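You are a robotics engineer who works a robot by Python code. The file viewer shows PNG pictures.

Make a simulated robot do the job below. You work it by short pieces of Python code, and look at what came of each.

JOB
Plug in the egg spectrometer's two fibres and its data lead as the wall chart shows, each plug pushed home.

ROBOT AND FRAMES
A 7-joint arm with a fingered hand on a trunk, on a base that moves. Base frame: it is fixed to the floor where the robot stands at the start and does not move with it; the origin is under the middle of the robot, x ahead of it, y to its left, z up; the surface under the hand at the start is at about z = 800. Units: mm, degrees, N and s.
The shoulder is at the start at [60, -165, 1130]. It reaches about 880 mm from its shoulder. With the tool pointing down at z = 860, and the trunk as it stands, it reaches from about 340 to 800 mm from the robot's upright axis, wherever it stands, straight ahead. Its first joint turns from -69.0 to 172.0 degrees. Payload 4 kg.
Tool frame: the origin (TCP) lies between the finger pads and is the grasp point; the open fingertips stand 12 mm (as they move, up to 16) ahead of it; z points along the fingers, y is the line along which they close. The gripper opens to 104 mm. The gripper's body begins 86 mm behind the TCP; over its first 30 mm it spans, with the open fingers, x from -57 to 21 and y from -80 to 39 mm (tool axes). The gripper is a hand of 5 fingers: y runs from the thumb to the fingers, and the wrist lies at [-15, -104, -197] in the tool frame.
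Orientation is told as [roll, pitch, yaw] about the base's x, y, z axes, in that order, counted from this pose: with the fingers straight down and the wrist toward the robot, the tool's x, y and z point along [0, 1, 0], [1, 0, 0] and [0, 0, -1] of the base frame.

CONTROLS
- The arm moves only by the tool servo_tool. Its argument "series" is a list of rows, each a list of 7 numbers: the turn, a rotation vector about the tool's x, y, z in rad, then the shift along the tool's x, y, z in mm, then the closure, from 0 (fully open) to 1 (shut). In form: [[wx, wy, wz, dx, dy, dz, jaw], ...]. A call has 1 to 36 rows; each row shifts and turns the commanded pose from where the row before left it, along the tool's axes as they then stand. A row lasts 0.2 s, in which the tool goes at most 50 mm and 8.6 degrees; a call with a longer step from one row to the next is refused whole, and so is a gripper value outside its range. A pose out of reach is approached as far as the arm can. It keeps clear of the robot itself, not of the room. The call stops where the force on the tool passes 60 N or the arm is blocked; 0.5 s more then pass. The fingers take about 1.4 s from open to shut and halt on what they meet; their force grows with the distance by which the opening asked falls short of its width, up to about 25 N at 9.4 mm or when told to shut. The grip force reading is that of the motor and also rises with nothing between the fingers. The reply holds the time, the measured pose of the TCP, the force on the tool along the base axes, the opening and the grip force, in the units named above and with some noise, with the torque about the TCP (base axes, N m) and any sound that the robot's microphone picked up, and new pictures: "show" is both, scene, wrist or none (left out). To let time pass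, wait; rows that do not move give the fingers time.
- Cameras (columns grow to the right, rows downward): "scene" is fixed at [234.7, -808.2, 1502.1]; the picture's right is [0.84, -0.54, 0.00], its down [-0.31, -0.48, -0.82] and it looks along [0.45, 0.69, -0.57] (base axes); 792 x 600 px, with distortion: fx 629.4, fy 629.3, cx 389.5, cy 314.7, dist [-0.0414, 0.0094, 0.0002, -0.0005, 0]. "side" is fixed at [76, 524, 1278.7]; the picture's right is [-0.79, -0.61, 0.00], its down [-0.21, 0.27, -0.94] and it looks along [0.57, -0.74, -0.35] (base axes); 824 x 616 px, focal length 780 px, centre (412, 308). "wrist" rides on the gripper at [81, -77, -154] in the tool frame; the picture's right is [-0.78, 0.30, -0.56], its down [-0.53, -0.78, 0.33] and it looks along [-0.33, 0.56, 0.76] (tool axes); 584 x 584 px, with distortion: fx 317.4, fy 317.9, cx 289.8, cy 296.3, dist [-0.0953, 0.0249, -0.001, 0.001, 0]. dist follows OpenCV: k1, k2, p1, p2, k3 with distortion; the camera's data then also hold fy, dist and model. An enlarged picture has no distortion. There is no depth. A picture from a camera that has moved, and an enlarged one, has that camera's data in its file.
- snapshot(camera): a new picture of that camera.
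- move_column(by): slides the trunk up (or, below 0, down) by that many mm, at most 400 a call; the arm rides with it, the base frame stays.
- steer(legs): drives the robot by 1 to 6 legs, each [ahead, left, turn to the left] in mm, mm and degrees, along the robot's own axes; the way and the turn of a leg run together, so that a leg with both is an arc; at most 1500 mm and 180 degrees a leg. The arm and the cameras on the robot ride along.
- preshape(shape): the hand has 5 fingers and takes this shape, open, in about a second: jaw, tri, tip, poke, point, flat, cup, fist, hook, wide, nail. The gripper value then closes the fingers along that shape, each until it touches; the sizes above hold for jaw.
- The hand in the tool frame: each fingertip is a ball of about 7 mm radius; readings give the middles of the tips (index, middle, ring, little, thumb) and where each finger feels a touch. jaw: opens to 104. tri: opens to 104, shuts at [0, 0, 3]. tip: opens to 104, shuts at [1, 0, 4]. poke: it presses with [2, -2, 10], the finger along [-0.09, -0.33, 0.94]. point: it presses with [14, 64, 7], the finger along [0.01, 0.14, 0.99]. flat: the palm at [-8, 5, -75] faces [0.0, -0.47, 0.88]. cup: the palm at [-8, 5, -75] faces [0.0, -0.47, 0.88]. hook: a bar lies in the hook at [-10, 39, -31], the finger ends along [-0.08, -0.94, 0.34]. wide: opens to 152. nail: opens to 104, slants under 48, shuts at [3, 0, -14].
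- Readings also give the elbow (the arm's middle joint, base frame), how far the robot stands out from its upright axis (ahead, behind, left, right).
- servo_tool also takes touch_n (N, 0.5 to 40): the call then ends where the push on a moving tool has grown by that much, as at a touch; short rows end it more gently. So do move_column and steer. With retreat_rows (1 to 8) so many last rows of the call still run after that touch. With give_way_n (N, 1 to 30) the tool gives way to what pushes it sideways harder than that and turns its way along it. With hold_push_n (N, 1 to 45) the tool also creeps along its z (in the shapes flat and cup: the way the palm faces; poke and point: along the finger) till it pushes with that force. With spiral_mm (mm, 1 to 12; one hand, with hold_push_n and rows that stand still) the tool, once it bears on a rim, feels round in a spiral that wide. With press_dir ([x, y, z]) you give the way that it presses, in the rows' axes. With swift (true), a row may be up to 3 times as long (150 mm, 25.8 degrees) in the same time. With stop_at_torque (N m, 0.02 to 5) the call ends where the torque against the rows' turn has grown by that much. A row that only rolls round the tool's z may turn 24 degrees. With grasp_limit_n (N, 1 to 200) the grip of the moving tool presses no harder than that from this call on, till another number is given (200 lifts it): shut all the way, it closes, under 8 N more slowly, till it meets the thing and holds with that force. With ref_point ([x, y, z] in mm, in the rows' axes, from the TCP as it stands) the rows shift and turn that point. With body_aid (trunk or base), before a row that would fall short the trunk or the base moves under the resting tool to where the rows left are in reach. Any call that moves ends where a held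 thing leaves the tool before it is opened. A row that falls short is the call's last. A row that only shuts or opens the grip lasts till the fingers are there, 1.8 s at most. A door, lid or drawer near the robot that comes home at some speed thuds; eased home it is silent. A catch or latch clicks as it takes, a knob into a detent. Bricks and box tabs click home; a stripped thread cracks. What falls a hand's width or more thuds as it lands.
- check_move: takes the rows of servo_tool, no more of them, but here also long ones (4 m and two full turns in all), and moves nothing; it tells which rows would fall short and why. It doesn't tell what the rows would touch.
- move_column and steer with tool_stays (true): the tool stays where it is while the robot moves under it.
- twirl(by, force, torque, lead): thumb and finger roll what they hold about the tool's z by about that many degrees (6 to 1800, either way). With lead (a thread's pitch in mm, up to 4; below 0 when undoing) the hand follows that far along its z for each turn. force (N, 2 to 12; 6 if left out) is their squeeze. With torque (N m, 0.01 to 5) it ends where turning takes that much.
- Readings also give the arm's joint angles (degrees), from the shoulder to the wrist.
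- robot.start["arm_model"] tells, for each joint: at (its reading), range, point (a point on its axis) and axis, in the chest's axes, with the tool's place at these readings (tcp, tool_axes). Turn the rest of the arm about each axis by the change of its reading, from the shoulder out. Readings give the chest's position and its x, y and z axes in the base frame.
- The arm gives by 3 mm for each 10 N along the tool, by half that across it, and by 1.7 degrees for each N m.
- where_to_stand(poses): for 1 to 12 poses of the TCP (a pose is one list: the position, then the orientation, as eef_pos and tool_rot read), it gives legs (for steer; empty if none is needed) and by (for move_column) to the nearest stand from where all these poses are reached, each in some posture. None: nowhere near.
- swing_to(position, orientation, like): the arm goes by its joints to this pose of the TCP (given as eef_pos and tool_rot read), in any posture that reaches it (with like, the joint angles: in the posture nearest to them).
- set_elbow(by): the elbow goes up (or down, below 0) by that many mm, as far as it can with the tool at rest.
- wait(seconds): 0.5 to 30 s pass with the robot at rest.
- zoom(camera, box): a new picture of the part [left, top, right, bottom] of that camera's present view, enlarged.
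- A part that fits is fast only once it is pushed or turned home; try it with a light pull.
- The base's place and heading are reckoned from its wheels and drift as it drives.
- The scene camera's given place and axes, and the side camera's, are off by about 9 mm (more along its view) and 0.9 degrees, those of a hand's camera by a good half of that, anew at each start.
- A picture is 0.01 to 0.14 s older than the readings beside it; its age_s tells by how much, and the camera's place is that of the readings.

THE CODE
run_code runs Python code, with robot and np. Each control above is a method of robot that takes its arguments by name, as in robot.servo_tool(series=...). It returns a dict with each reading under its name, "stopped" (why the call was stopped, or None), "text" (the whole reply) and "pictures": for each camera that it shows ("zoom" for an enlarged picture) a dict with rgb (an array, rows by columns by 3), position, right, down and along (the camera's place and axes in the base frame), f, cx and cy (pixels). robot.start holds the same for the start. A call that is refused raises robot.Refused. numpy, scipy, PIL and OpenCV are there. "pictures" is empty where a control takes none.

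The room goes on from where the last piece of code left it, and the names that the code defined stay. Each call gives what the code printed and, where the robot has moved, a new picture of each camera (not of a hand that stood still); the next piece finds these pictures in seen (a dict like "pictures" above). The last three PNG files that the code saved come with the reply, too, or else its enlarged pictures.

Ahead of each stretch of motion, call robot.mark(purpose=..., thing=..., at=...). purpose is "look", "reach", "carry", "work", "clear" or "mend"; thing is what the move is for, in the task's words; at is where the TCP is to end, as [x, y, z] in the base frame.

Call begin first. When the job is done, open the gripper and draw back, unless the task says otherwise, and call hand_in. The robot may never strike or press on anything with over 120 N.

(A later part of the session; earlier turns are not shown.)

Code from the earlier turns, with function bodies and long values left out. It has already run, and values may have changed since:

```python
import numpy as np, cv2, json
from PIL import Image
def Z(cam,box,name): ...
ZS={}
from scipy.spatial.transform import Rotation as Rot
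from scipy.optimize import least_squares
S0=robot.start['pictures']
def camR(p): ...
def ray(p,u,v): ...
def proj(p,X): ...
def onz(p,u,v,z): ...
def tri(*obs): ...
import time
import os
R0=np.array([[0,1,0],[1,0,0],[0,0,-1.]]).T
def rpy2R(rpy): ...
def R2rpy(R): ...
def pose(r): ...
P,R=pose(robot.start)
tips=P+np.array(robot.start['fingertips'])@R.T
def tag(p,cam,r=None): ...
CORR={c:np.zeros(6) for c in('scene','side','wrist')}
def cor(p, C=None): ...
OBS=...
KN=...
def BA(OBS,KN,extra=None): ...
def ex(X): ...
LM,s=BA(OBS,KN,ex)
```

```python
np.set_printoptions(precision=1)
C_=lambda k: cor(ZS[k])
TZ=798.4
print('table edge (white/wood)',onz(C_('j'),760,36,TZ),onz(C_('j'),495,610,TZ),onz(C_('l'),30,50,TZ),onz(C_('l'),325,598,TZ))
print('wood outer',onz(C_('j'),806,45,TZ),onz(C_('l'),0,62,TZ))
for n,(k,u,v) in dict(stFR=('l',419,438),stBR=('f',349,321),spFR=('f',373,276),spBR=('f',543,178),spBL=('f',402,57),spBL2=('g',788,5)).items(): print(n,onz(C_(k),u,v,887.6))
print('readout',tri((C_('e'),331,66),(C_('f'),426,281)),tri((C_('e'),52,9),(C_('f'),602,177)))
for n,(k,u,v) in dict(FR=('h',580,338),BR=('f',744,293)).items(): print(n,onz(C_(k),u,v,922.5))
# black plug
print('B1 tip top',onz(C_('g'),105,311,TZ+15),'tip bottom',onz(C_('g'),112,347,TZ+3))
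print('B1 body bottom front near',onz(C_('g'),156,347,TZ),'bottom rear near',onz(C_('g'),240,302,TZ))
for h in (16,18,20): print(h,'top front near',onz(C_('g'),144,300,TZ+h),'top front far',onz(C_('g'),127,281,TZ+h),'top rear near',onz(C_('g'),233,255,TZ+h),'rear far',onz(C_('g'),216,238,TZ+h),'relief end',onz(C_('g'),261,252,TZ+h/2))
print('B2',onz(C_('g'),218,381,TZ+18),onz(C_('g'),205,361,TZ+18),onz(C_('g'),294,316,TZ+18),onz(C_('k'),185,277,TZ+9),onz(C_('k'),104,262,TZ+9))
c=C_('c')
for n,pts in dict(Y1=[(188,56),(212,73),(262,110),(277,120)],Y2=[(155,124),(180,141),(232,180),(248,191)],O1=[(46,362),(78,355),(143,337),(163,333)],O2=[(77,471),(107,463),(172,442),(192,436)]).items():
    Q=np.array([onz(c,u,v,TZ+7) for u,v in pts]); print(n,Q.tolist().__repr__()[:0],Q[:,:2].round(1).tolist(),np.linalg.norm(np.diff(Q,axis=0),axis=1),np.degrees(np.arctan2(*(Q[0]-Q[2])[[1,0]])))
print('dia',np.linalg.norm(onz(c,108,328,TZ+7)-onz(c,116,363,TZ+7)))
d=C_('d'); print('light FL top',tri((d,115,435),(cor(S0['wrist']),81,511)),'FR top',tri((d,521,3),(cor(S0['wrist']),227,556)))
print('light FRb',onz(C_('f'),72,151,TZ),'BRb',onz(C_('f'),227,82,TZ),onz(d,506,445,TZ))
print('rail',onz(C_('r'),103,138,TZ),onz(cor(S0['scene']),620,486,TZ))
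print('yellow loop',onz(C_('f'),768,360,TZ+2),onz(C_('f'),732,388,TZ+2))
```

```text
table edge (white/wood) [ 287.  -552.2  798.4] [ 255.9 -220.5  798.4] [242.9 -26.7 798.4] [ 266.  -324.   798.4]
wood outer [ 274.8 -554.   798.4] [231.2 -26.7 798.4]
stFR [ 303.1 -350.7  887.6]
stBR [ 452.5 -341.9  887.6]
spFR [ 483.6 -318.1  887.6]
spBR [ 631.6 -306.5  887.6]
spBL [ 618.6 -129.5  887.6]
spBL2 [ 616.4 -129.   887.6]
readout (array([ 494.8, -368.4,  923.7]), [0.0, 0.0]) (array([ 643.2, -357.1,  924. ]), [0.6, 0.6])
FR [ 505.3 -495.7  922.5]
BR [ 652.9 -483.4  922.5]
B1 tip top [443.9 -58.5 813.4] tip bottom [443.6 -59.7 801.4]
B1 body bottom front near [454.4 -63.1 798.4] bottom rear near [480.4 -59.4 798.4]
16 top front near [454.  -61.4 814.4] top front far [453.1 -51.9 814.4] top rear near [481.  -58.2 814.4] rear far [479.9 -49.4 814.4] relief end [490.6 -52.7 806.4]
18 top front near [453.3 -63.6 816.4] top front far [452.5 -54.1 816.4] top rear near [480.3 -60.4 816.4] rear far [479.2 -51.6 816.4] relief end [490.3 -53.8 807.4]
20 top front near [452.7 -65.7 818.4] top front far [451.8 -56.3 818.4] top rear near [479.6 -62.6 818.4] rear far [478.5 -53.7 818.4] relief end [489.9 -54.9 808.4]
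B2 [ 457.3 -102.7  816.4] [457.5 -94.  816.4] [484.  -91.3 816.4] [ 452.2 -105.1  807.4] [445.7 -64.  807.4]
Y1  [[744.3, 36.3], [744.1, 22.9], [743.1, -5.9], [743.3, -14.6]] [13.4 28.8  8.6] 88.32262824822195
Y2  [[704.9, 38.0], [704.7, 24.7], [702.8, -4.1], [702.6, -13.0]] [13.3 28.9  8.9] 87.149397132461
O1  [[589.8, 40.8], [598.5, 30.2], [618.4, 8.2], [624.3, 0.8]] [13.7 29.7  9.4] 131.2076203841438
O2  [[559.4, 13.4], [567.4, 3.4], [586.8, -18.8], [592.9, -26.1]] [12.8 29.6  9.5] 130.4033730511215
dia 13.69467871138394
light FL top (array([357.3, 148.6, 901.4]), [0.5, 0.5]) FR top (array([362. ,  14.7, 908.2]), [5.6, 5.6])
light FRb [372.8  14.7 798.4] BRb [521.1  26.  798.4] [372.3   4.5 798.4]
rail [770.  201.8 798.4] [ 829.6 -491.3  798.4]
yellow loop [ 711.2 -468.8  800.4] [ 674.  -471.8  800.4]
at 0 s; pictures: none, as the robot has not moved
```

```python
AM=robot.start['arm_model']
Q0=np.array(AM['at']);PT=np.array(AM['point']);AX=np.array(AM['axis']);AX/=np.linalg.norm(AX,axis=1)[:,None];RG=np.array(AM['range'])
TA=np.array(AM['tool_axes']).T; U,_,Vt=np.linalg.svd(TA); TA=U@Vt
def rod(a,t):
    K=np.array([[0,-a[2],a[1]],[a[2],0,-a[0]],[-a[1],a[0],0]]); return np.eye(3)+np.sin(t)*K+(1-np.cos(t))*K@K
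def fk(q,full=False):
    Rm=np.eye(3);t=np.zeros(3);pts=[];axs=[]
    for i in range(7):
        pts.append(Rm@PT[i]+t);axs.append(Rm@AX[i])
        Ri=rod(AX[i],np.radians(q[i]-Q0[i])); t=t+Rm@(PT[i]-Ri@PT[i]); Rm=Rm@Ri
    p=Rm@np.array(AM['tcp'])+t
    return (p,Rm@TA,np.array(pts),np.array(axs)) if full else (p,Rm@TA)
def chestT(base=(0,0,0),zc=1130):
    Rz=Rot.from_euler('z',base[2],degrees=True).as_matrix(); return np.array([base[0],base[1],zc])+Rz@np.array([5,1,0]),Rz
def ik(P,R,q0,base=(0,0,0),zc=1130,w=0.02,it=80):
    c,Rz=chestT(base,zc);Pt=Rz.T@(np.array(P)-c);Rt=Rz.T@R;q=np.array(q0,float);mid=RG.mean(1);hw=(RG[:,1]-RG[:,0])/2
    for _ in range(it):
        p,Rm,pts,axs=fk(q,True)
        e=np.r_[Pt-p,200*Rot.from_matrix(Rt@Rm.T).as_rotvec()]
        J=np.vstack([np.cross(axs,p-pts).T,200*axs.T])
        Ji=J.T@np.linalg.inv(J@J.T+100*np.eye(6))
        g=-w*5*((q-mid)/hw)**5
        dq=Ji@e+(np.eye(7)-np.linalg.pinv(J)@J)@g
        dq*=min(1,.3/max(1e-9,np.abs(dq).max()))
        q=np.clip(q+np.degrees(dq),RG[:,0],RG[:,1])
    p,Rm,pts,axs=fk(q,True); err=np.linalg.norm(np.r_[Pt-p,200*Rot.from_matrix(Rt@Rm.T).as_rotvec()])
    return q,err,pts@Rz.T+c
def iks(P,R,base=(0,0,0),zc=1130,n=10):
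    rng=np.random.default_rng(0);out=[]
    for k in range(n):
        q,err,pts=ik(P,R,Q0 if k==0 else rng.uniform(RG[:,0],RG[:,1]),base,zc)
        if err<2 and all(np.abs(q-o[0]).max()>25 for o in out): out.append((q,np.min(np.minimum(q-RG[:,0],RG[:,1]-q)),pts[3]))
    return out
T=dict(Y1=([743,6,809],[0,0,-2]),Y2=([703,8,809],[0,0,-3]),O1=([609,18,809],[0,0,41]),B1=([470,-58,809],[0,0,96]),
 WHITE=([340,45,842],[0,0,-85]),OUT=([265,-235,842],[0,0,-87]),IN=([270,-315,842],[0,0,-87]),SAMPLE=([490,-290,842],[0,0,-85]),RDATA=([470,-435,842],[0,0,-85]))
for n,(P,rpy) in T.items():
    print(n)
    for q,m,el in iks(P,rpy2R(rpy)): print('   ',q.round(0),round(m),el.round(0))
```

```text
Y1
    [  84.   10. -104.   52. -118.   51. -120.] 33 [ 398. -201. 1090.]
    [ 52. -10. -13.  52.  -8. -70.  20.] 13 [338. -97. 942.]
Y2
    [  85.   15. -105.   67. -124.   56. -109.] 38 [ 394. -231. 1098.]
O1
    [  87.   29. -108.   88. -110.   37. -151.] 21 [ 368. -311. 1111.]
    [  36.    5.  -24.   88. -151.   83.  168.] 4 [ 279. -187.  869.]
B1
    [ 37.  34. -37. 101.  80. -88. -52.] 27 [ 250. -343.  910.]
WHITE
    [ 105.   -5. -118.  110.  -76.   94.   13.] 18 [ 390. -115. 1207.]
OUT
IN
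SAMPLE
    [  96.   53. -114.  109. -116.  100.  -37.] 15 [ 279. -425. 1146.]
RDATA
    [  81.   74.  -95.  106. -129.   96.  -60.] 19 [ 173. -484. 1111.]
    [  55.   73.  -64.  106. -135.  102.  -66.] 13 [ 164. -482. 1069.]
    [120.  -5. 144. 106. -17.   8. -90.] 3 [ 364. -145. 1286.]
    [ 102.  -21.  121.  106. -101.  -25.    9.] 2 [ 380.  -57. 1190.]
    [ 117.   -8.  141.  106.   14.    8. -119.] 6 [ 369. -127. 1274.]
    [ -48.  128.   12.  106. -108.   67.  -45.] 18 [ 234. -427. 1260.]
at 0 s; pictures: none, as the robot has not moved
```

```python
p=tag(robot.zoom(camera='side',box=[330,420,467,522])['pictures']['zoom'],'side'); ZS['s']=p
im=p['rgb']; Image.fromarray(im).save('z1.png')
Image.fromarray(np.clip(im[60:240,80:320]*1.6,0,255).astype('uint8')).resize((960,720),Image.BICUBIC).save('z2.png')
# top-down mosaic
def topview(p,z,x0=200,x1=860,y0=-560,y1=220,s=1.2):
    xs=np.arange(x1,x0,-1/s);ys=np.arange(y1,y0,-1/s);Y,X=np.meshgrid(ys,xs)
    uv=proj(cor(p),np.c_[X.ravel(),Y.ravel(),np.full(X.size,z)]).astype('float32')
    return cv2.remap(p['rgb'],uv[:,0].reshape(X.shape),uv[:,1].reshape(X.shape),cv2.INTER_CUBIC)
Image.fromarray(topview(S0['scene'],TZ+3)).save('z3.png')
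def tr(k,pts): return [onz(C_(k),u,v,TZ+3.5)[:2] for u,v in pts]
O=tr('c',[(163,333),(175,348),(210,355),(250,351),(300,338),(342,315),(375,287),(405,255)])+tr('a',[(500,353),(600,363),(680,388),(714,430),(700,472),(660,492),(600,497),(500,493),(400,481),(350,476)])+tr('b',[(680,310),(702,382)])+tr('c',[(322,442),(290,456),(250,458),(220,452),(192,436)])
B=tr('g',[(261,252),(290,261)])+tr('c',[(242,580),(252,458),(250,350),(245,260),(255,200),(275,173),(302,166),(332,183),(347,220),(346,280),(342,340),(343,410)])+tr('s',[(350,200)])+[np.array([520,-92.]),np.array([495,-95.])]
Yl=tr('c',[(277,120),(285,160),(310,198),(345,228),(405,260)])+tr('a',[(500,427),(600,495),(715,598)])+tr('f',[(655,220),(745,312),(765,345),(762,375),(732,389)])+[np.array([662,-440.]),np.array([672,-380.])]+tr('f',[(560,197)])+tr('a',[(515,598),(380,485),(245,380),(195,320),(176,265),(193,220)])
for n,L in (('O',O),('B',B),('Y',Yl)):
    L=np.array(L); print(n,np.linalg.norm(np.diff(L,axis=0),axis=1).sum(),L.round(0).tolist())
```

```text
O 514.1010525713139 [[626.0, -1.0], [623.0, -8.0], [628.0, -24.0], [639.0, -40.0], [657.0, -61.0], [678.0, -78.0], [700.0, -91.0], [724.0, -102.0], [746.0, -114.0], [768.0, -134.0], [780.0, -155.0], [777.0, -176.0], [762.0, -188.0], [748.0, -188.0], [733.0, -181.0], [711.0, -164.0], [690.0, -144.0], [680.0, -135.0], [657.0, -120.0], [634.0, -100.0], [620.0, -86.0], [608.0, -73.0], [598.0, -56.0], [594.0, -42.0], [594.0, -28.0]]
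B 530.1814962522096 [[492.0, -48.0], [497.0, -56.0], [554.0, -68.0], [599.0, -56.0], [640.0, -40.0], [675.0, -24.0], [703.0, -19.0], [721.0, -24.0], [733.0, -36.0], [734.0, -53.0], [722.0, -66.0], [694.0, -75.0], [667.0, -82.0], [638.0, -92.0], [594.0, -107.0], [520.0, -92.0], [495.0, -95.0]]
Y 984.4054667925848 [[746.0, -16.0], [730.0, -27.0], [720.0, -45.0], [717.0, -67.0], [721.0, -102.0], [727.0, -141.0], [733.0, -180.0], [734.0, -231.0], [732.0, -324.0], [727.0, -430.0], [718.0, -459.0], [698.0, -476.0], [672.0, -473.0], [662.0, -440.0], [672.0, -380.0], [684.0, -262.0], [689.0, -201.0], [685.0, -142.0], [678.0, -83.0], [680.0, -51.0], [689.0, -25.0], [705.0, -9.0]]
at 0 s; pictures: z1.png, z2.png, z3.png
```

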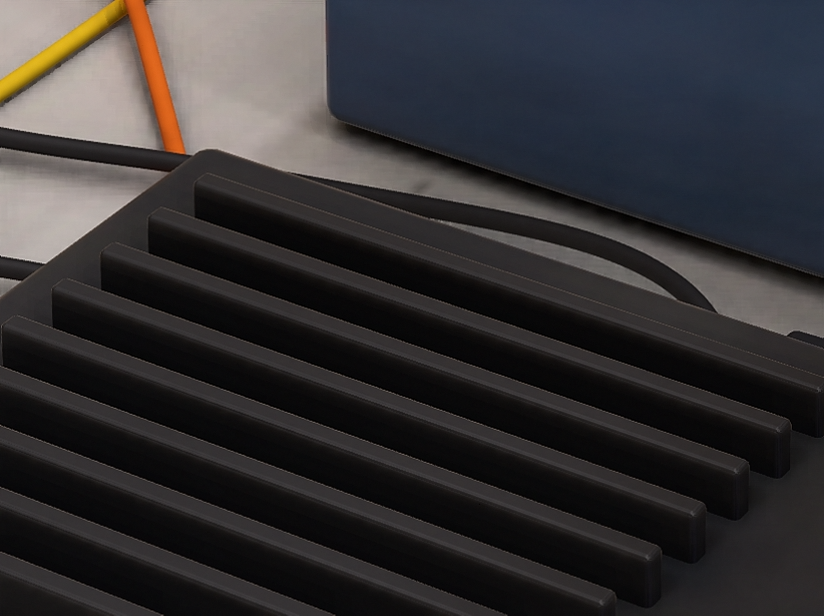

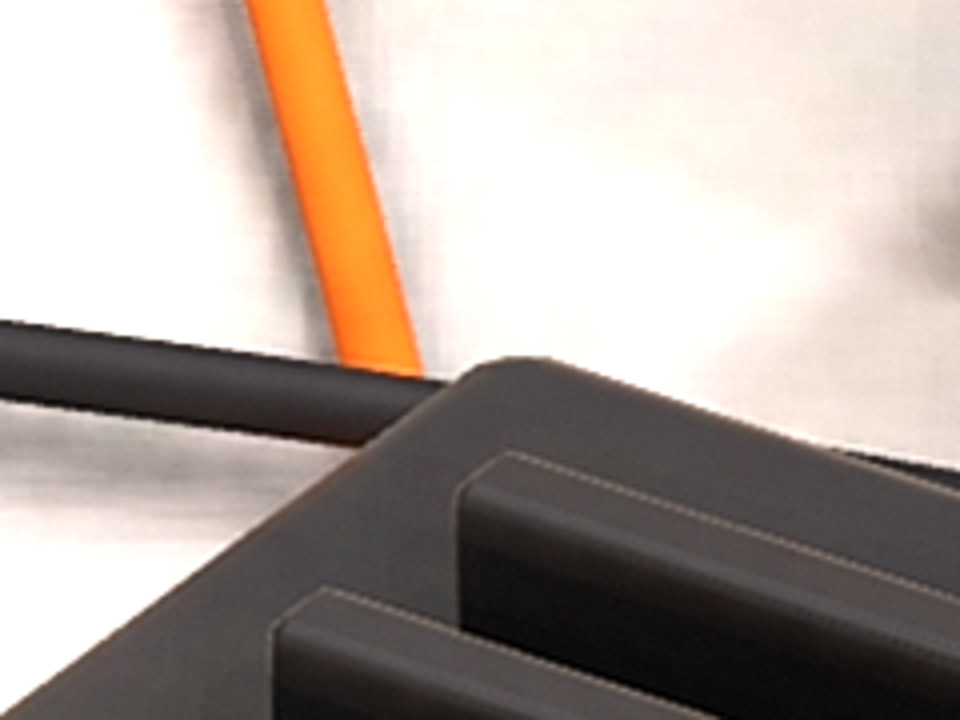

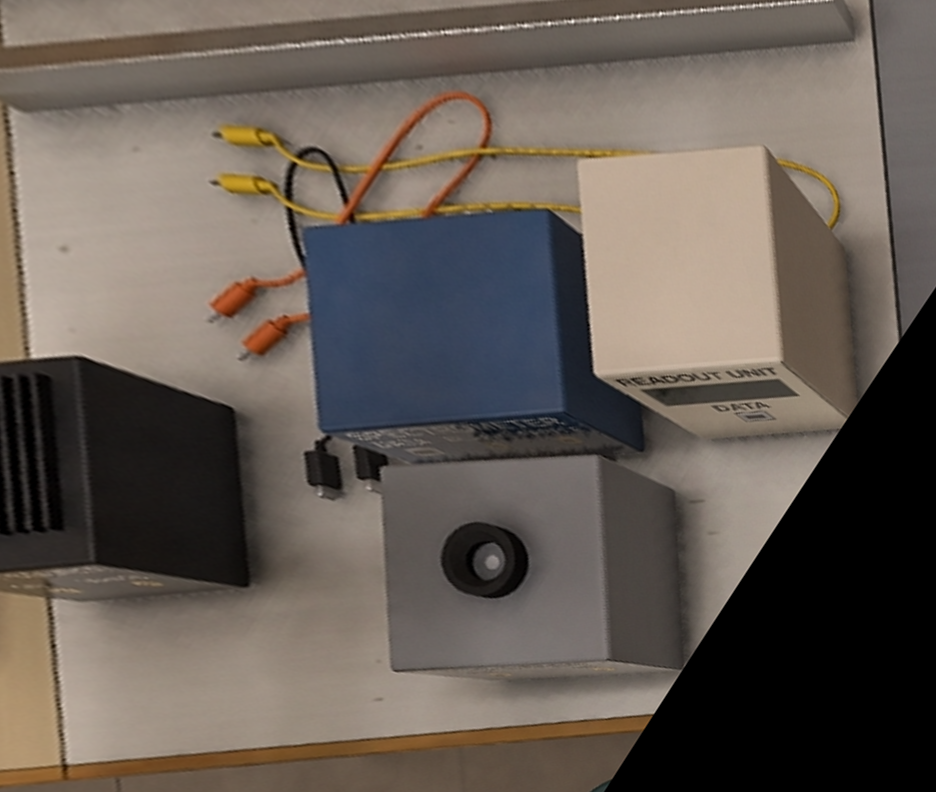

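```python
def Rplug(head,pitch=10,roll=0):
    # tool orientation for a plug whose pin points to heading 'head'; fingers lean toward the pin by 'pitch'
    p=np.array([np.cos(np.radians(head)),np.sin(np.radians(head)),0]);dn=np.array([0,0,-1.]);a=np.radians(pitch)
    z=np.cos(a)*dn+np.sin(a)*p;x=np.cos(a)*p-np.sin(a)*dn
    return Rot.from_rotvec(p*np.radians(roll)).as_matrix()@np.array([x,np.cross(z,x),z]).T
T=dict(Y1=([743,2,809],88),Y2=([703,4,809],87),O1=([612,15,809],131),B2=([472,-110,809],186),
 WHITE=([345,47,842],4),OUT=([238,-237,842],3),IN=([242,-317,842],3),SAMPLE=([495,-290,842],5),SDATA=([487,-172,842],5),RDATA=([470,-435,842],5))
for n,(P,h) in T.items():
    r=robot.where_to_stand(poses=[list(P)+list(R2rpy(Rplug(h)))]); print(n,r['text'].replace('\n',' | ')[:300])
r=robot.where_to_stand(poses=[list(P)+list(R2rpy(Rplug(h))) for P,h in T.values()]); print(r['text'])
```

```text
Y1 legs: [[0.0, 0.0, 30.0]] | by: 0.0
Y2 legs: [[0.0, 0.0, 15.0]] | by: 0.0
O1 legs: [] | by: 0.0
B2 legs: [] | by: 0.0
WHITE legs: [] | by: 0.0
OUT legs: [] | by: 200.0
IN legs: [] | by: 200.0
SAMPLE legs: [] | by: 0.0
SDATA legs: [] | by: 0.0
RDATA legs: [] | by: 0.0
legs: [[0.0, 150.0, 0.0], [0.0, 0.0, 30.0]]
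by: 100.0
at 0 s; pictures: scene, wrist, side
```

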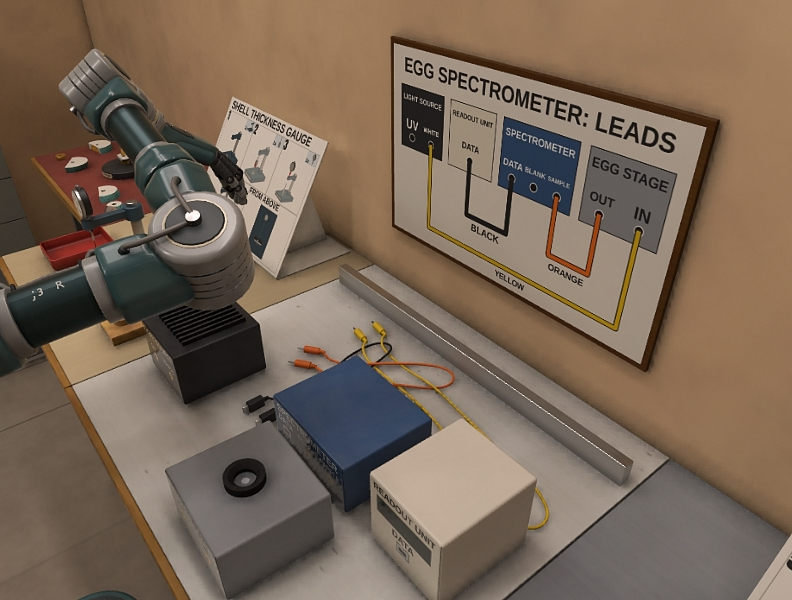

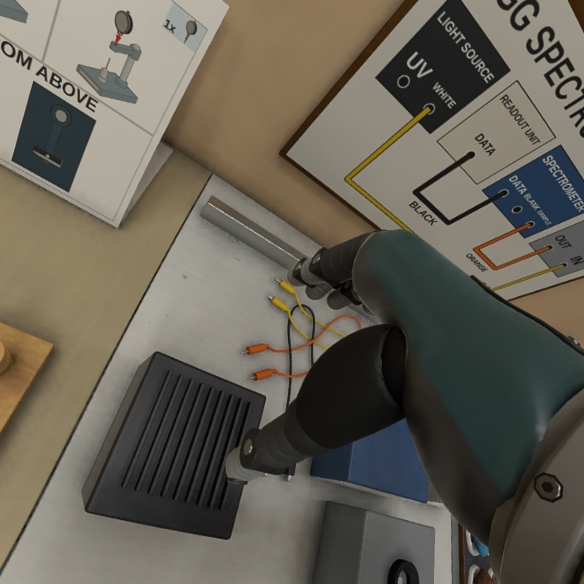

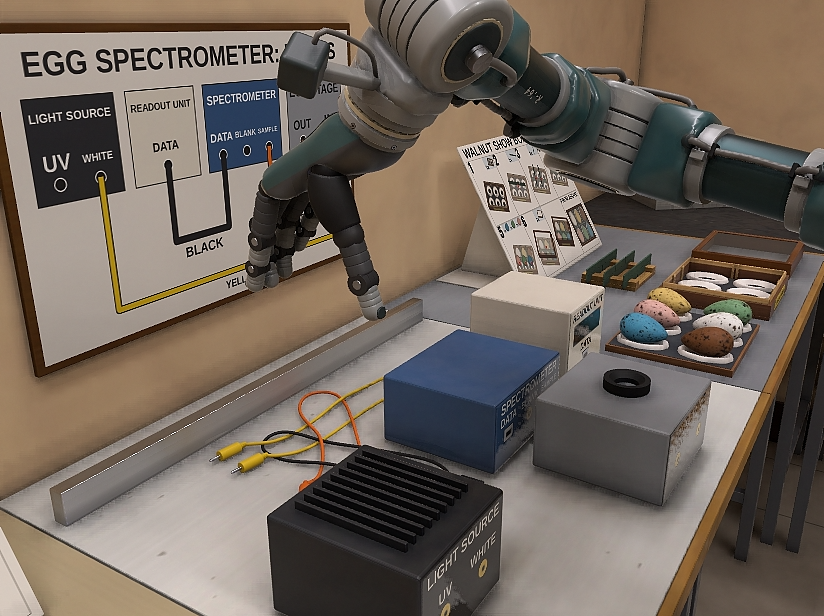

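```python
import warnings; warnings.filterwarnings('ignore')
def isect(ids):
    A=np.zeros((3,3));b=np.zeros(3)
    for i in ids: M=np.eye(3)-np.outer(AX[i],AX[i]);A+=M;b+=M@PT[i]
    return np.linalg.solve(A,b)
SH=isect([0,1,2]);WR=isect([4,5,6]);WT=TA.T@(WR-np.array(AM['tcp']));print(SH,WR,WT)
q4s=np.linspace(2,144,300);w4=np.array([rod(AX[3],np.radians(q-Q0[3]))@(WR-PT[3])+PT[3]-SH for q in q4s]);d4=np.linalg.norm(w4,axis=1);i0=d4.argmax()
def dav(Rm,a,b,c):
    # Rm = rot(a,t1) rot(b,t2) rot(c,t3); two branches
    off=np.arctan2(b@np.cross(c,a),c@a); F=np.array([np.cross(b,a),b,a]).T
    M=F.T@Rm@rod(b,off).T@F
    t2=np.arccos(np.clip(M[:,2,2],-1,1));t1=np.arctan2(M[:,1,2],M[:,0,2]);t3=np.arctan2(M[:,2,1],-M[:,2,0])
    return [np.degrees(np.c_[t1,t2+off,t3]),np.degrees(np.c_[t1+np.pi,-t2+off,t3+np.pi])]
wrap=lambda q,c=0:(q-c+180)%360-180+c
PS=np.radians(np.arange(0,360,5.))
def ikall(P,R,base=(0,0,0),zc=1130):
    c,Rz=chestT(base,zc);Rt=Rz.T@R;W=Rz.T@(np.array(P)-c)+Rt@WT-SH;d=np.linalg.norm(W)
    if d>d4[i0] or d<d4[-1]: return np.zeros((0,7)),np.zeros((0,3))
    q4=np.interp(-d,-d4[i0:],q4s[i0:]);R4=rod(AX[3],np.radians(q4-Q0[3]));w=R4@(WR-PT[3])+PT[3]-SH
    u=W/d;v=w/np.linalg.norm(w);ax=np.cross(v,u);Ra=rod(ax/np.linalg.norm(ax),np.arccos(u@v))
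    Rs=Rot.from_rotvec(PS[:,None]*u).as_matrix()@Ra;Rw=np.transpose(Rs@R4,(0,2,1))@Rt@TA.T
    el=(Rs@(PT[3]-SH)+SH)@Rz.T+c;out=[]
    for s in dav(Rs,AX[0],AX[1],AX[2]):
        for t in dav(Rw,AX[4],AX[5],AX[6]): out.append(wrap(np.c_[s+Q0[:3],np.full(len(PS),q4),t+Q0[4:]],RG.mean(1)))
    return np.vstack(out),np.vstack([el]*4)
marg=lambda Q:np.minimum(Q-RG[:,0],RG[:,1]-Q).min(-1)
Q,el=ikall(*pose(robot.start)); print(Q[np.abs(Q-Q0).max(1).argmin()], d4[i0],d4[-1])
def fam(Q): return (Q[:,5]>5)&(Q[:,4]<0)&(Q[:,2]<0)&(Q[:,0]>0)
def best(P,R,base,zc,f=fam):
    Q,el=ikall(P,R,base,zc)
    if len(Q)==0: return -99,None,None
    m=np.where(f(Q)&(el[:,2]>1010),marg(Q),-90);i=m.argmax();return m[i],Q[i],el[i]
res=[]
for bx in (0,-50,-100):
  for by in (0,100,150,200,300,400):
    for h in (-30,-15,0,15,30,45):
      for zc in (1130,1230,1330):
        ms=[best(P,Rplug(hh),(bx,by,h),zc)[0] for P,hh in T.values()]
        res.append((sorted(ms)[1],bx,by,h,zc,np.round(ms)))
res.sort(key=lambda r:-r[0]);print(list(T))
for r in res[:25]: print(r)
for r in res:
    if r[1:4]==(0,0,0): print(r)
```

```text
[  56.8 -163.9    0.3] [375.  100.  154.4] [ -15.  -104.5 -197.2]
[  96.5   10.1  -69.9  103.3 -117.2  108.6  -96.7] 661.225601119867 242.7534864606243
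['Y1', 'Y2', 'O1', 'B2', 'WHITE', 'OUT', 'IN', 'SAMPLE', 'SDATA', 'RDATA']
(np.float64(12.612830683799416), 0, 200, -15, 1130, array([13., 32., 29., 35., 13.,  2., 13., 34., 28., 38.]))
(np.float64(11.542774062148965), -100, 150, 15, 1230, array([-99.,  19.,  39.,  40.,  20.,  12.,  12.,  32.,  32.,  39.]))
(np.float64(10.864179191211122), 0, 300, 0, 1230, array([11., 12., 47., 32., 11.,  6., 14., 32., 27., 46.]))
(np.float64(10.536678509051342), -100, 200, 30, 1230, array([11., 16., 48., 37., 16.,  6., 11., 42., 33., 52.]))
(np.float64(10.380622169553249), 0, 300, 15, 1130, array([ 10.,  23.,  36.,  28., -99.,  10.,  14.,  42.,  34.,  47.]))
(np.float64(9.415619873673734), -100, 150, 30, 1130, array([18., 35., 25., 35.,  9.,  1., 12., 42., 36., 38.]))
(np.float64(8.734358854885357), 0, 300, -15, 1130, array([ 7.,  9., 40., 24.,  9., 16., 30., 37., 33., 45.]))
(np.float64(8.478600897533596), -50, 300, 15, 1230, array([12.,  7., 48., 28., 12.,  8., 17., 37., 28., 33.]))
(np.float64(8.406875854131755), -50, 0, 30, 1330, array([29., 31., 31., 65., 21.,  8., -1., 26., 31., 24.]))
(np.float64(8.343057867947067), -50, 200, -15, 1130, array([-99.,  10.,  35.,  29.,  21.,   8.,  19.,  38.,  30.,  40.]))
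(np.float64(8.260772529088172), -50, 300, 30, 1230, array([20., 10., 54., 30.,  8.,  5., 12., 46., 36., 27.]))
(np.float64(7.987790768019806), -50, 150, 0, 1130, array([ 17.,  37.,  24.,  37.,  18., -99.,   8.,  32.,  25.,  36.]))
(np.float64(7.8402359787811235), 0, 200, -30, 1130, array([-99.,  12.,  28.,  30.,  21.,   8.,  19.,  37.,  30.,  41.]))
(np.float64(7.805436086417103), -50, 200, 0, 1230, array([-99.,  19.,  39.,  37.,  18.,   8.,  11.,  31.,  30.,  37.]))
(np.float64(7.760879472456395), -100, 100, 15, 1230, array([-99.,  30.,  34.,  44.,  18.,   8.,  12.,  32.,  29.,  34.]))
(np.float64(7.571729031327806), -100, 200, 15, 1130, array([-1., 19., 33., 31., 14.,  8., 20., 35., 27., 42.]))
(np.float64(7.387434616996188), 0, 0, 15, 1330, array([37., 25., 22., 62., 19.,  7., -2., 25., 27., 18.]))
(np.float64(7.374544476861104), -50, 200, 0, 1130, array([ 7., 28., 30., 33., 14.,  4., 15., 35., 28., 37.]))
(np.float64(7.217531352945969), -50, 200, 15, 1230, array([ 9., 35., 40., 41., 15.,  2.,  7., 29., 28., 41.]))
(np.float64(7.121271362701094), -50, 150, 0, 1230, array([-99.,  32.,  34.,  42.,  18.,   7.,   9.,  31.,  31.,  34.]))
(np.float64(6.848399527392928), -100, 150, 15, 1130, array([ 7., 30., 28., 35., 15.,  2., 12., 35., 26., 39.]))
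(np.float64(6.715372520228016), 0, 300, -15, 1230, array([-99.,   7.,  39.,  20.,  18.,   9.,  16.,  34.,  30.,  35.]))
(np.float64(6.61153330899009), -100, 200, 30, 1130, array([ 7., 24., 33., 31.,  7.,  8., 12., 41., 40., 40.]))
(np.float64(6.351364464903611), -100, 100, 30, 1230, array([15., 44., 35., 47., 17.,  6.,  6., 33., 32., 46.]))
(np.float64(6.336676837685417), 0, 0, 30, 1330, array([27., 14., 16., 62., 20.,  6., -6., 22., 28., 17.]))
(np.float64(2.233079497454412), 0, 0, 0, 1330, array([-99.,  29.,  24.,  56.,  16.,  11.,   2.,  26.,  26.,  20.]))
(-99, 0, 0, 0, 1130, array([ 39.,  41.,   5.,  50.,  16., -99., -99.,  22.,  21.,  29.]))
(-99, 0, 0, 0, 1230, array([ 32.,  37.,   9.,  53.,  15., -99., -99.,  27.,  22.,  25.]))
at 0 s; pictures: none, as the robot has not moved
```

```python
src=r'''
import numpy as np, mujoco, cv2, sys, pickle
from scipy.spatial.transform import Rotation as Rot
O=[[624,1],[623,-8],[628,-24],[639,-40],[657,-61],[678,-78],[700,-91],[724,-102],[746,-114],[768,-134],[780,-155],[777,-176],[762,-188],[748,-188],[733,-181],[711,-164],[690,-144],[680,-130],[662,-116],[634,-98],[620,-86],[608,-73],[598,-56],[594,-42],[593,-26]]
B=[[490,-54],[510,-62],[554,-68],[599,-56],[640,-40],[675,-24],[703,-19],[721,-24],[733,-36],[734,-53],[722,-66],[694,-75],[667,-82],[638,-92],[594,-107],[540,-108],[494,-95]]
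Y=[[743,-15],[730,-27],[720,-45],[717,-67],[721,-102],[727,-141],[733,-180],[734,-231],[732,-324],[727,-430],[718,-459],[698,-476],[672,-473],[662,-440],[672,-380],[686,-262],[689,-201],[685,-142],[678,-83],[680,-51],[689,-25],[703,-13]]
# (x,y,height) hints at crossings
H=dict(O=[(639,-40,2),(680,-79,12),(721,-101,7),(733,-181,2),(686,-138,7),(625,-92,2),(598,-56,2)],
 B=[(598,-56,7),(640,-40,7),(692,-21,2),(730,-30,2),(717,-68,7),(679,-79,7),(628,-95,7)],
 Y=[(730,-28,7),(717,-67,2),(721,-102,2),(733,-180,7),(686,-138,2),(678,-80,2),(692,-21,7)])
HD=dict(O1=131,O2=130,B1=186,B2=186,Y1=88,Y2=87)
BOX=dict(light=(442,90,4,75,70,105),stage=(344,-270,3,75,80,90),spec=(596,-220,5,75,90,90),read=(574,-426,5,75,65,125),rail=(810,-145,5,10,350,35))
def resamp(P,n):
    P=np.array(P,float);s=np.r_[0,np.cumsum(np.linalg.norm(np.diff(P,axis=0),axis=1))];t=np.linspace(0,s[-1],n+1)
    return np.c_[[np.interp(t,s,P[:,k]) for k in range(P.shape[1])]].T
def frame(d):
    d=d/np.linalg.norm(d);y=np.cross([0,0,1],d);y/=np.linalg.norm(y);return np.array([d,y,np.cross(d,y)]).T
wq=lambda R:Rot.from_matrix(R).as_quat()[[3,0,1,2]]
def build(rho=.02,mp=.008,EI=2e-5,mu=.6,seg=22,state=None,box=None):
    x='<mujoco><option timestep="0.002" integrator="implicitfast" cone="pyramidal" jacobian="sparse" iterations="20"/><default><geom friction="%g" solref="0.005 1" solimp="0.95 0.99 0.001"/></default><worldbody><geom type="plane" size="2 2 .1"/>'%mu
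    for b in (box or BOX).values(): x+='<geom type="box" pos="%g %g %g" euler="0 0 %g" size="%g %g %g"/>'%(b[0]/1e3,b[1]/1e3,b[5]/2e3,b[2],b[3]/1e3,b[4]/1e3,b[5]/2e3)
    q=[];eq=''
    for n,P in dict(O=O,B=B,Y=Y).items():
        L=np.linalg.norm(np.diff(np.array(P,float),axis=0),axis=1).sum();N=int(round(L/seg));P=resamp(P,N);z=np.full(N+1,2.);w=np.zeros(N+1)
        for hx,hy,hz in H[n]:
            dd=np.linalg.norm(P-[hx,hy],axis=1)
            for i in np.argsort(dd)[:2]:
                if 1/(dd[i]+1)>w[i]: w[i]=1/(dd[i]+1);z[i]=2+(hz-2)*1.3
        z[0]=z[-1]=7;P=np.c_[P,z]/1e3;ls=np.linalg.norm(np.diff(P,axis=0),axis=1)
        hd=lambda k:np.array([np.cos(np.radians(HD[k])),np.sin(np.radians(HD[k])),0])
        Fs=[frame(-hd(n+'1'))]+[frame(d) for d in np.diff(P,axis=0)]+[frame(hd(n+'2'))]
        pl=lambda s:'<geom type="capsule" fromto="%g 0 0 %g 0 0" size=".007" mass="%g"/><geom type="capsule" fromto="%g 0 0 %g 0 0" size=".002" mass="0.0002"/><geom type="capsule" fromto="0 0 0 %g 0 0" size=".003" mass="0.0002"/>'%(s*.014,s*.034,mp,s*.039,s*.051,s*.01)
        J='<joint type="ball" stiffness="%g" damping="%g" armature="2e-7"/>'%(EI/seg*1e3,1e-4)
        x+='<body name="%s1"><freejoint/>'%n+pl(-1);q+=list(P[0])+list(wq(Fs[0]))
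        for i in range(N):
            x+='<body name="%s_%d" pos="%g 0 0">'%(n,i,ls[i-1] if i else 0)+J+'<geom type="capsule" fromto="0 0 0 %g 0 0" size=".0021" mass="%g"/>'%(ls[i],rho*ls[i]);q+=list(wq(Fs[i].T@Fs[i+1]))
        x+='<body name="%s2" pos="%g 0 0">'%(n,ls[-1])+J+pl(1)+'</body>'*(N+2);q+=list(wq(Fs[N].T@Fs[N+1]))
        for k in '12': x+='<body name="m%s%s" mocap="true"/>'%(n,k);eq+='<weld name="%s%s" body1="m%s%s" body2="%s%s" relpose="0 0 0 1 0 0 0" active="false" solref="0.01 1"/>'%((n,k)*3)
    m=mujoco.MjModel.from_xml_string(x+'</worldbody><equality>'+eq+'</equality></mujoco>');d=mujoco.MjData(m);d.qpos[:]=q
    mujoco.mj_step(m,d,300);return m,d
SOCK=dict(WHITE=(333,47,43,4),OUT=(226,-237,43,3),IN=(231,-317,43,3),SAMPLE=(486,-288,43,5),SDATA=(477,-174,43,5),RDATA=(462,-436,43,5))
def carry(m,d,k,sock,via=(),h=120,turn=None,v=220):
    b=d.body(k);mi=m.body('m'+k).mocapid[0];p0=b.xpos.copy()*1e3;R0=b.xmat.reshape(3,3).copy();d.eq_active[m.equality(k).id]=1
    ax=R0[:,0]*(-1 if k[1]=='1' else 1);h0=np.degrees(np.arctan2(ax[1],ax[0]));s=SOCK[sock];dh=(s[3]-h0+180)%360-180
    if turn and dh*turn<0: dh+=360*turn
    W=[p0,p0+[0,0,50]]+[np.array(w,float) for w in via]+[np.array([s[0]-18,s[1],h]),np.array([s[0]-18,s[1],s[2]]),np.array(s[:3],float)]
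    L=np.linalg.norm(np.diff(W,axis=0),axis=1).sum();n=int(L/v/.002);P=resamp(W,n);F=0
    for i,p in enumerate(P):
        d.mocap_pos[mi]=p/1e3;d.mocap_quat[mi]=wq(Rot.from_euler('z',dh*np.clip((i/n-.1)/.6,0,1),degrees=True).as_matrix()@R0);mujoco.mj_step(m,d)
        F=max(F,np.linalg.norm(d.efc_force[:d.ne].reshape(-1,6)[:,:3],axis=1).max()) if i%10==0 else F
    mujoco.mj_step(m,d,250);return F
def draw(m,d,txt,box=None):
    im=np.full((400,440,3),215,'uint8');T=lambda p:(int((200-p[1])*.58),int((860-p[0])*.58))
    for b in (box or BOX).values():
        R=Rot.from_euler('z',b[2],degrees=True).as_matrix()[:2,:2];cv2.fillPoly(im,[np.array([T(R@[sx*b[3],sy*b[4]]+b[:2]) for sx,sy in((1,1),(1,-1),(-1,-1),(-1,1))])],(160,170,190))
    gs=[g for g in range(m.ngeom) if m.geom_bodyid[g]];gs.sort(key=lambda g:d.geom_xpos[g][2])
    for g in gs:
        n=m.body(m.geom_bodyid[g]).name;c=dict(O=(240,90,20),B=(0,0,0),Y=(190,170,0))[n[0]];a=d.geom_xmat[g].reshape(3,3)[:,2]*m.geom_size[g][1]
        cv2.line(im,T((d.geom_xpos[g]-a)*1e3),T((d.geom_xpos[g]+a)*1e3),c,max(2,int(m.geom_size[g][0]*1160)),cv2.LINE_AA)
    for k in HD:
        p=d.body(k).xpos*1e3;cv2.putText(im,'%s:%d'%(k,p[2]),T(p+[0,-6,0]),0,.33,(0,0,200))
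    cv2.putText(im,txt,(3,392),0,.45,(0,0,0));return im
def run(seq,out,**kw):
    m,d=build(**kw);ims=[]
    for st in seq:
        F=carry(m,d,*st);ims.append(draw(m,d,'%s>%s F=%.1f'%(st[0],st[1],F)))
    while len(ims)<6: ims.append(ims[0]*0)
    cv2.imwrite(out,np.vstack([np.hstack(ims[:3]),np.hstack(ims[3:])])[:,:,::-1])
if __name__=='__main__':
    seq,out,kw=eval(sys.argv[1]);run(seq,out,**kw)
'''
open('csim.py','w').write(src)
import subprocess,sys
def sims(jobs,wait=True):
    ps=[subprocess.Popen([sys.executable,'csim.py',repr(j)],stderr=subprocess.PIPE,text=True) for j in jobs]
    if wait:
        for p in ps: print(p.communicate()[1][-500:])
    return ps
vW=[(520,-50,90),(380,-40,90)];vIN=[(520,-70,100),(300,-130,120)];vSD=[(450,-130,70)];vSA=[(520,-80,120),(470,-180,125)];vRD=[(470,-170,125),(460,-320,125)];vOUT=[(480,-90,110),(300,-150,125)]
A=[('B2','SDATA',vSD,70,1),('O1','SAMPLE',vSA),('Y2','WHITE',vW),('Y1','IN',vIN),('B1','RDATA',vRD,120,1),('O2','OUT',vOUT)]
Bq=[('Y2','WHITE',vW),('Y1','IN',vIN),('B2','SDATA',vSD,70,1),('O1','SAMPLE',vSA),('B1','RDATA',vRD,120,1),('O2','OUT',vOUT)]
t=time.time();sims([(A,'z1.png',{}),(Bq,'z2.png',{})]);print(time.time()-t)
```

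```text
126.60307240486145
at 0 s; pictures: z2.png, z1.png
```

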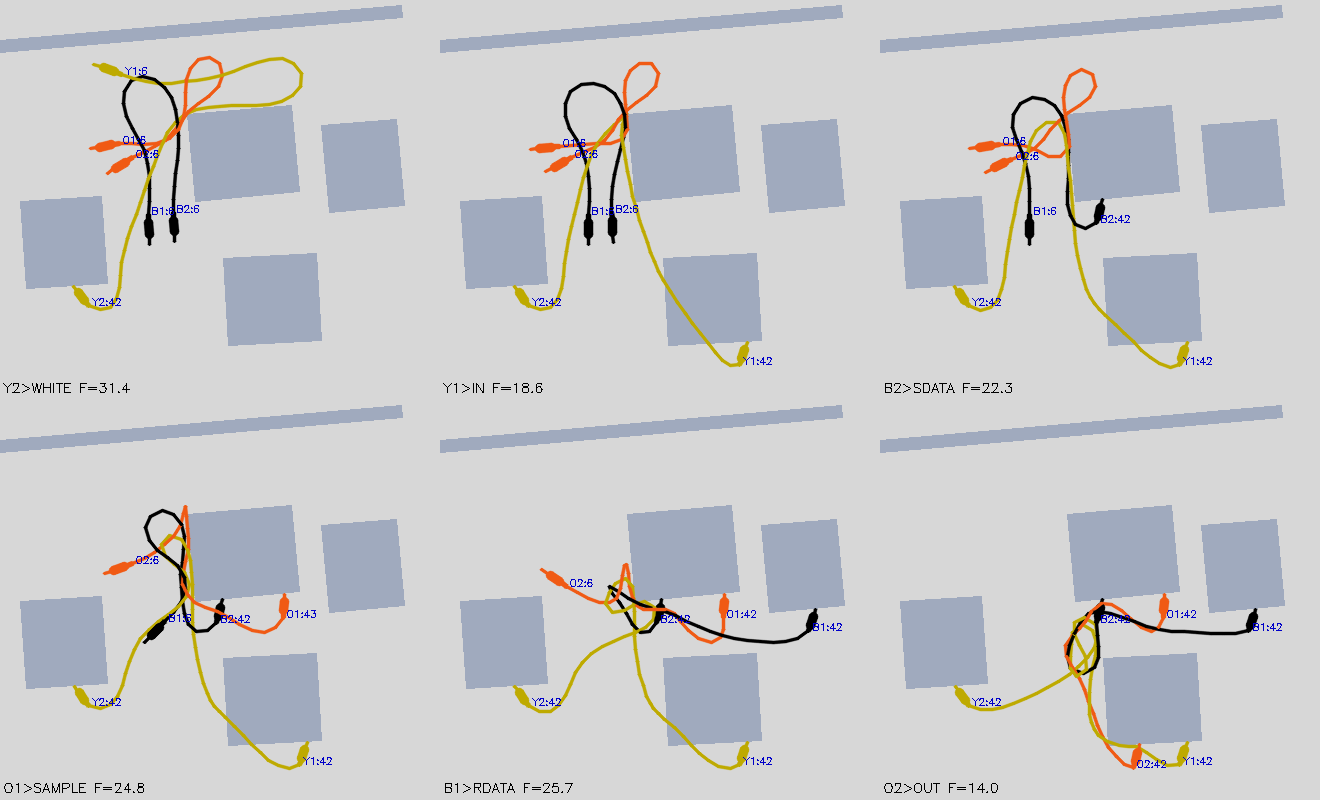

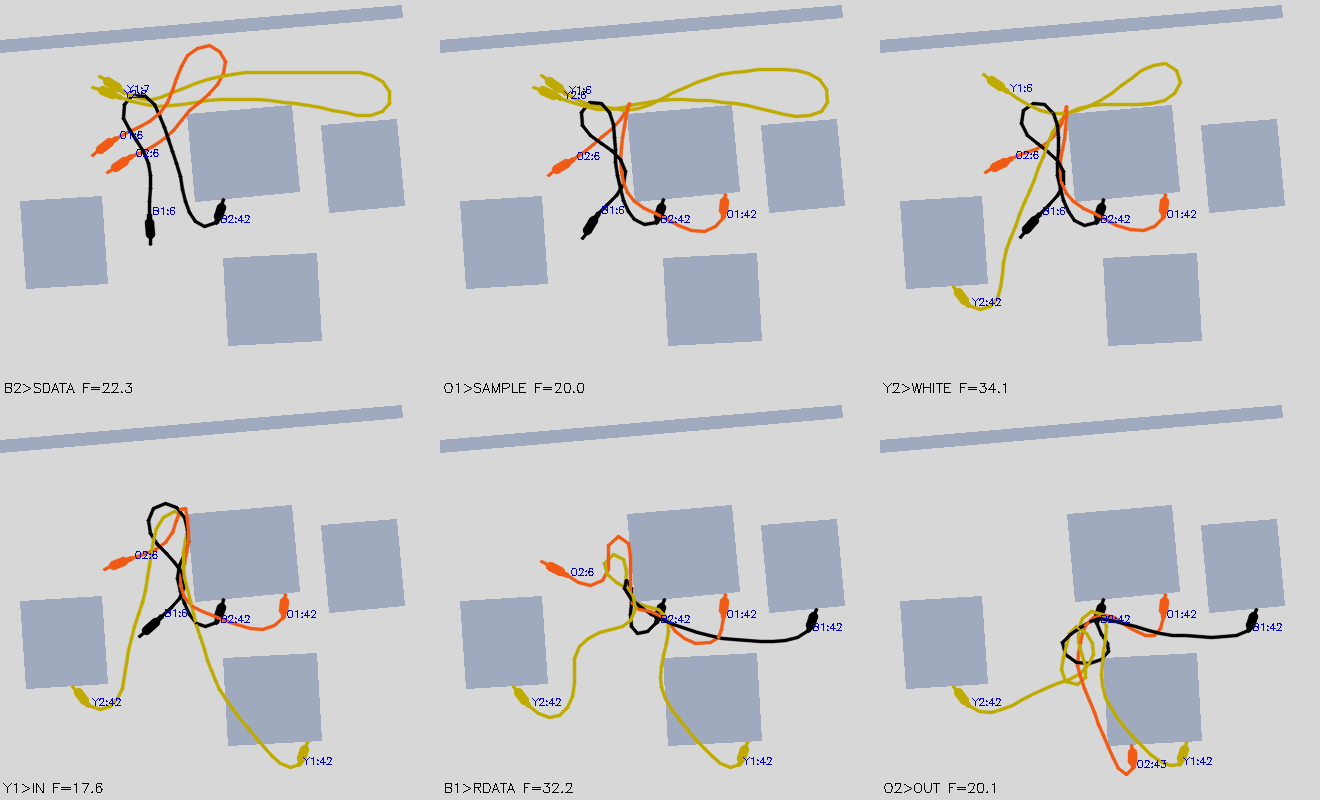

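```python
src2=src.replace('size=".002" mass="0.0002"/>','size=".002" mass="0.0002" contype="0" conaffinity="0"/>')
open('csim.py','w').write(src2)
Cq=[('Y2','WHITE',vW),('O2','SAMPLE',vSA),('B2','SDATA',vSD,70,1),('B1','RDATA',vRD,120,1),('Y1','IN',vIN),('O1','OUT',vOUT)]
Dq=[('Y2','WHITE',vW),('O1','SAMPLE',vSA),('B1','SDATA',vSD,70,1),('B2','RDATA',vRD,120,1),('Y1','IN',vIN),('O2','OUT',vOUT)]
sims([(Cq,'z1.png',{}),(Dq,'z2.png',{})])
from scipy.spatial.transform import Slerp
from scipy.ndimage import gaussian_filter1d
ST={'r':robot.start,'jaw':0.}
def plan(wps,v=200,w=38,start=None,rnd=18,j0=None,ease=True):
    # wps: (P,R,jaw) with None = as before. Rounded corners, eased ends. Returns poses per row.
    P,R=start or pose(ST['r']);j=ST['jaw'] if j0 is None else j0
    Ps,Rs,Js=[P],[R],[j]
    for wp in wps:
        wp=list(wp)+[None]*(3-len(wp))
        Ps.append(Ps[-1] if wp[0] is None else np.array(wp[0],float));Rs.append(Rs[-1] if wp[1] is None else wp[1]);Js.append(Js[-1] if wp[2] is None else wp[2])
    Ps=np.array(Ps);RR=Rot.from_matrix(Rs)
    dt=np.maximum(np.linalg.norm(np.diff(Ps,axis=0),axis=1)/v,np.degrees((RR[:-1].inv()*RR[1:]).magnitude())/w)+1e-6
    t=np.r_[0,np.cumsum(dt)];tt=np.linspace(0,t[-1],600)
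    Pd=np.array([np.interp(tt,t,Ps[:,k]) for k in range(3)]).T
    if rnd and len(Ps)>2:
        sg=min(rnd/v/(tt[1]),60);pad=np.vstack([2*Pd[0]-Pd[:0:-1],Pd,2*Pd[-1]-Pd[-2::-1]]);Pd=gaussian_filter1d(pad,sg,axis=0)[599:1199]
    n=max(1,int(np.ceil(t[-1]/.2+(1.0 if ease else 0))));wt=np.ones(n)
    if ease and n>=3: wt[0]=wt[-1]=.5
    s=np.clip(np.cumsum(wt)/wt.sum()*t[-1],0,t[-1])
    Rr=Slerp(t,RR)(s).as_matrix()
    return [(np.array([np.interp(x,tt,Pd[:,k]) for k in range(3)]),Rr[i],float(np.interp(x,t,Js))) for i,x in enumerate(s)]
def rows(ps,start=None):
    P,R=start or pose(ST['r']);out=[]
    for p,r,j in ps:
        out.append([float(x) for x in np.r_[Rot.from_matrix(R.T@r).as_rotvec(),R.T@(p-P),j]]);P,R=p,r
    return out
LOG=[]
def note(r,quiet=False):
    ST['r']=r;LOG.append({k:v for k,v in r.items() if k!='pictures'})
    if not quiet: print('t',r['time'],'stop:',r['stopped'],'pos',r['eef_pos'],'rot',r['tool_rot'],'F',r['ft_force'],'open',r['opening'],'grip',r['finger_force'],'q',r['joint angles'],'zc',r['chest position'][2])
    known=('time','eef_pos','tool_rot','ft_force','wrist_torque','opening','finger_force','shape','fingertips','joint angles','elbow','trunk travel','robot x','stands out','chest ')
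    ex=[l for l in r['text'].split('\n') if l and not l.startswith(known)]
    if ex: print('   ',' | '.join(ex))
    return r
def servo(rw,quiet=False,**kw):
    r=robot.servo_tool(series=rw,**kw);ST['jaw']=rw[-1][6];return note(r,quiet)
def go(wps,v=200,w=38,rnd=18,check=True,ease=True,**kw):
    rw=rows(plan(wps,v,w,rnd=rnd,ease=ease));assert len(rw)<=36,len(rw)
    if check:
        c=robot.check_move(series=rw)['text']
        if 'short' in c and 'no row' not in c.lower(): raise RuntimeError(c)
    return servo(rw,**kw)
fd=np.array([0,.88,.47]);fd/=np.linalg.norm(fd)
Rflat=rpy2R([0,0,4])@Rot.from_euler('x',np.arctan2(fd[1],fd[2])).as_matrix()
print(Rflat@fd,R2rpy(Rflat))
for nm,Rf in (('palm to robot',Rflat),('palm away',Rot.from_euler('z',180,degrees=True).as_matrix()@Rflat)):
  for x in (420,462,515):
    for zc in (1130,1230,1330):
        P=np.array([x,-245,850])-Rf@np.array([-10,106,-20]);print(nm,x,zc,*best(P,Rf,(0,0,0),zc,lambda Q:Q[:,5]>0))
P=np.array([462,-245,930])-Rflat@np.array([-10,106,-20])
print(robot.check_move(series=rows(plan([(P,Rflat)])))['text'])
```

```text
[-0. -0. -1.] [-0.  61.9  4. ]
palm to robot 420 1130 20.570717898486237 [ 114.4   58.8 -123.5  107.2  -65.7   94.4 -141.9] [ 239.4 -445.2 1199.4]
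palm to robot 420 1230 27.5043949342608 [  97.4   57.8 -119.5  104.   -75.4   86.  -142.4] [ 257.4 -441.3 1246.6]
palm to robot 420 1330 27.87389621192071 [  73.    55.4 -103.9   95.5  -87.4   83.4 -144.1] [ 260.6 -431.7 1265.2]
palm to robot 462 1130 20.544390220698062 [ 114.6   52.1 -126.5   97.6  -62.8   93.  -147.3] [ 267.8 -421.5 1212.4]
palm to robot 462 1230 25.63639416142513 [  93.5   53.2 -114.3   94.4  -74.8   89.  -146.4] [ 280.1 -424.4 1236.2]
palm to robot 462 1330 23.46187501398805 [  66.3   50.7  -91.9   85.8  -90.4   90.1 -148.5] [ 273.1 -413.6 1237.8]
palm to robot 515 1130 18.58399343208447 [ 108.6   46.  -121.3   84.   -63.1   96.4 -152.6] [ 300.6 -395.4 1200.4]
palm to robot 515 1230 19.847345968596386 [  89.7   46.6 -109.3   80.7  -74.8   92.7 -152.2] [ 309.3 -396.9 1223.1]
palm to robot 515 1330 16.78946443372854 [  66.7   43.1  -88.8   71.6  -91.    93.4 -155.2] [ 302.6 -381.  1227.8]
palm away 420 1130 13.217653799550362 [ -27.8  130.9    9.4  130.8 -104.4   35.6   67.4] [ 183.7 -417.8 1320.5]
palm away 420 1230 16.99666167399448 [  37.4   71.4  -53.6  127.  -129.3   71.    50.5] [ 146.7 -480.1 1139.6]
palm away 420 1330 22.38958475331495 [  51.9   68.6  -86.7  117.6 -141.6   54.5   61.3] [ 175.1 -472.3 1243.7]
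palm away 462 1130 21.39287610379054 [ -39.2  124.6   24.5  122.6 -100.9   44.3   59.1] [ 201.9 -438.  1274.2]
palm away 462 1230 24.90045404034413 [  44.8   66.6  -57.9  119.1 -127.2   71.4   46.9] [ 175.8 -468.2 1131.2]
palm away 462 1330 27.97066694441739 [  69.8   63.5 -104.3  110.2 -136.    49.4   62.8] [ 218.8 -458.7 1267.9]
palm away 515 1130 32.35141593903083 [ 101.3   64.2 -106.   111.6 -105.7   65.1   47.7] [ 224.7 -460.8 1157.9]
palm away 515 1230 35.64289244886544 [  51.7   60.4  -61.5  108.4 -125.1   71.2   42.1] [ 211.9 -449.8 1124.5]
palm away 515 1330 35.61430855881147 [  74.1   57.3 -106.4   99.8 -128.4   46.5   57.3] [ 252.8 -438.6 1270.7]
every row is in reach
fingertips at the last pose, as now bent (base frame): [[416.0, -232.0, 961.0], [417.0, -249.0, 960.0], [421.0, -266.0, 962.0], [438.0, -280.0, 973.0], [362.0, -242.0, 1065.0]]
at 0 s; pictures: scene, wrist, side, z2.png, z1.png
```

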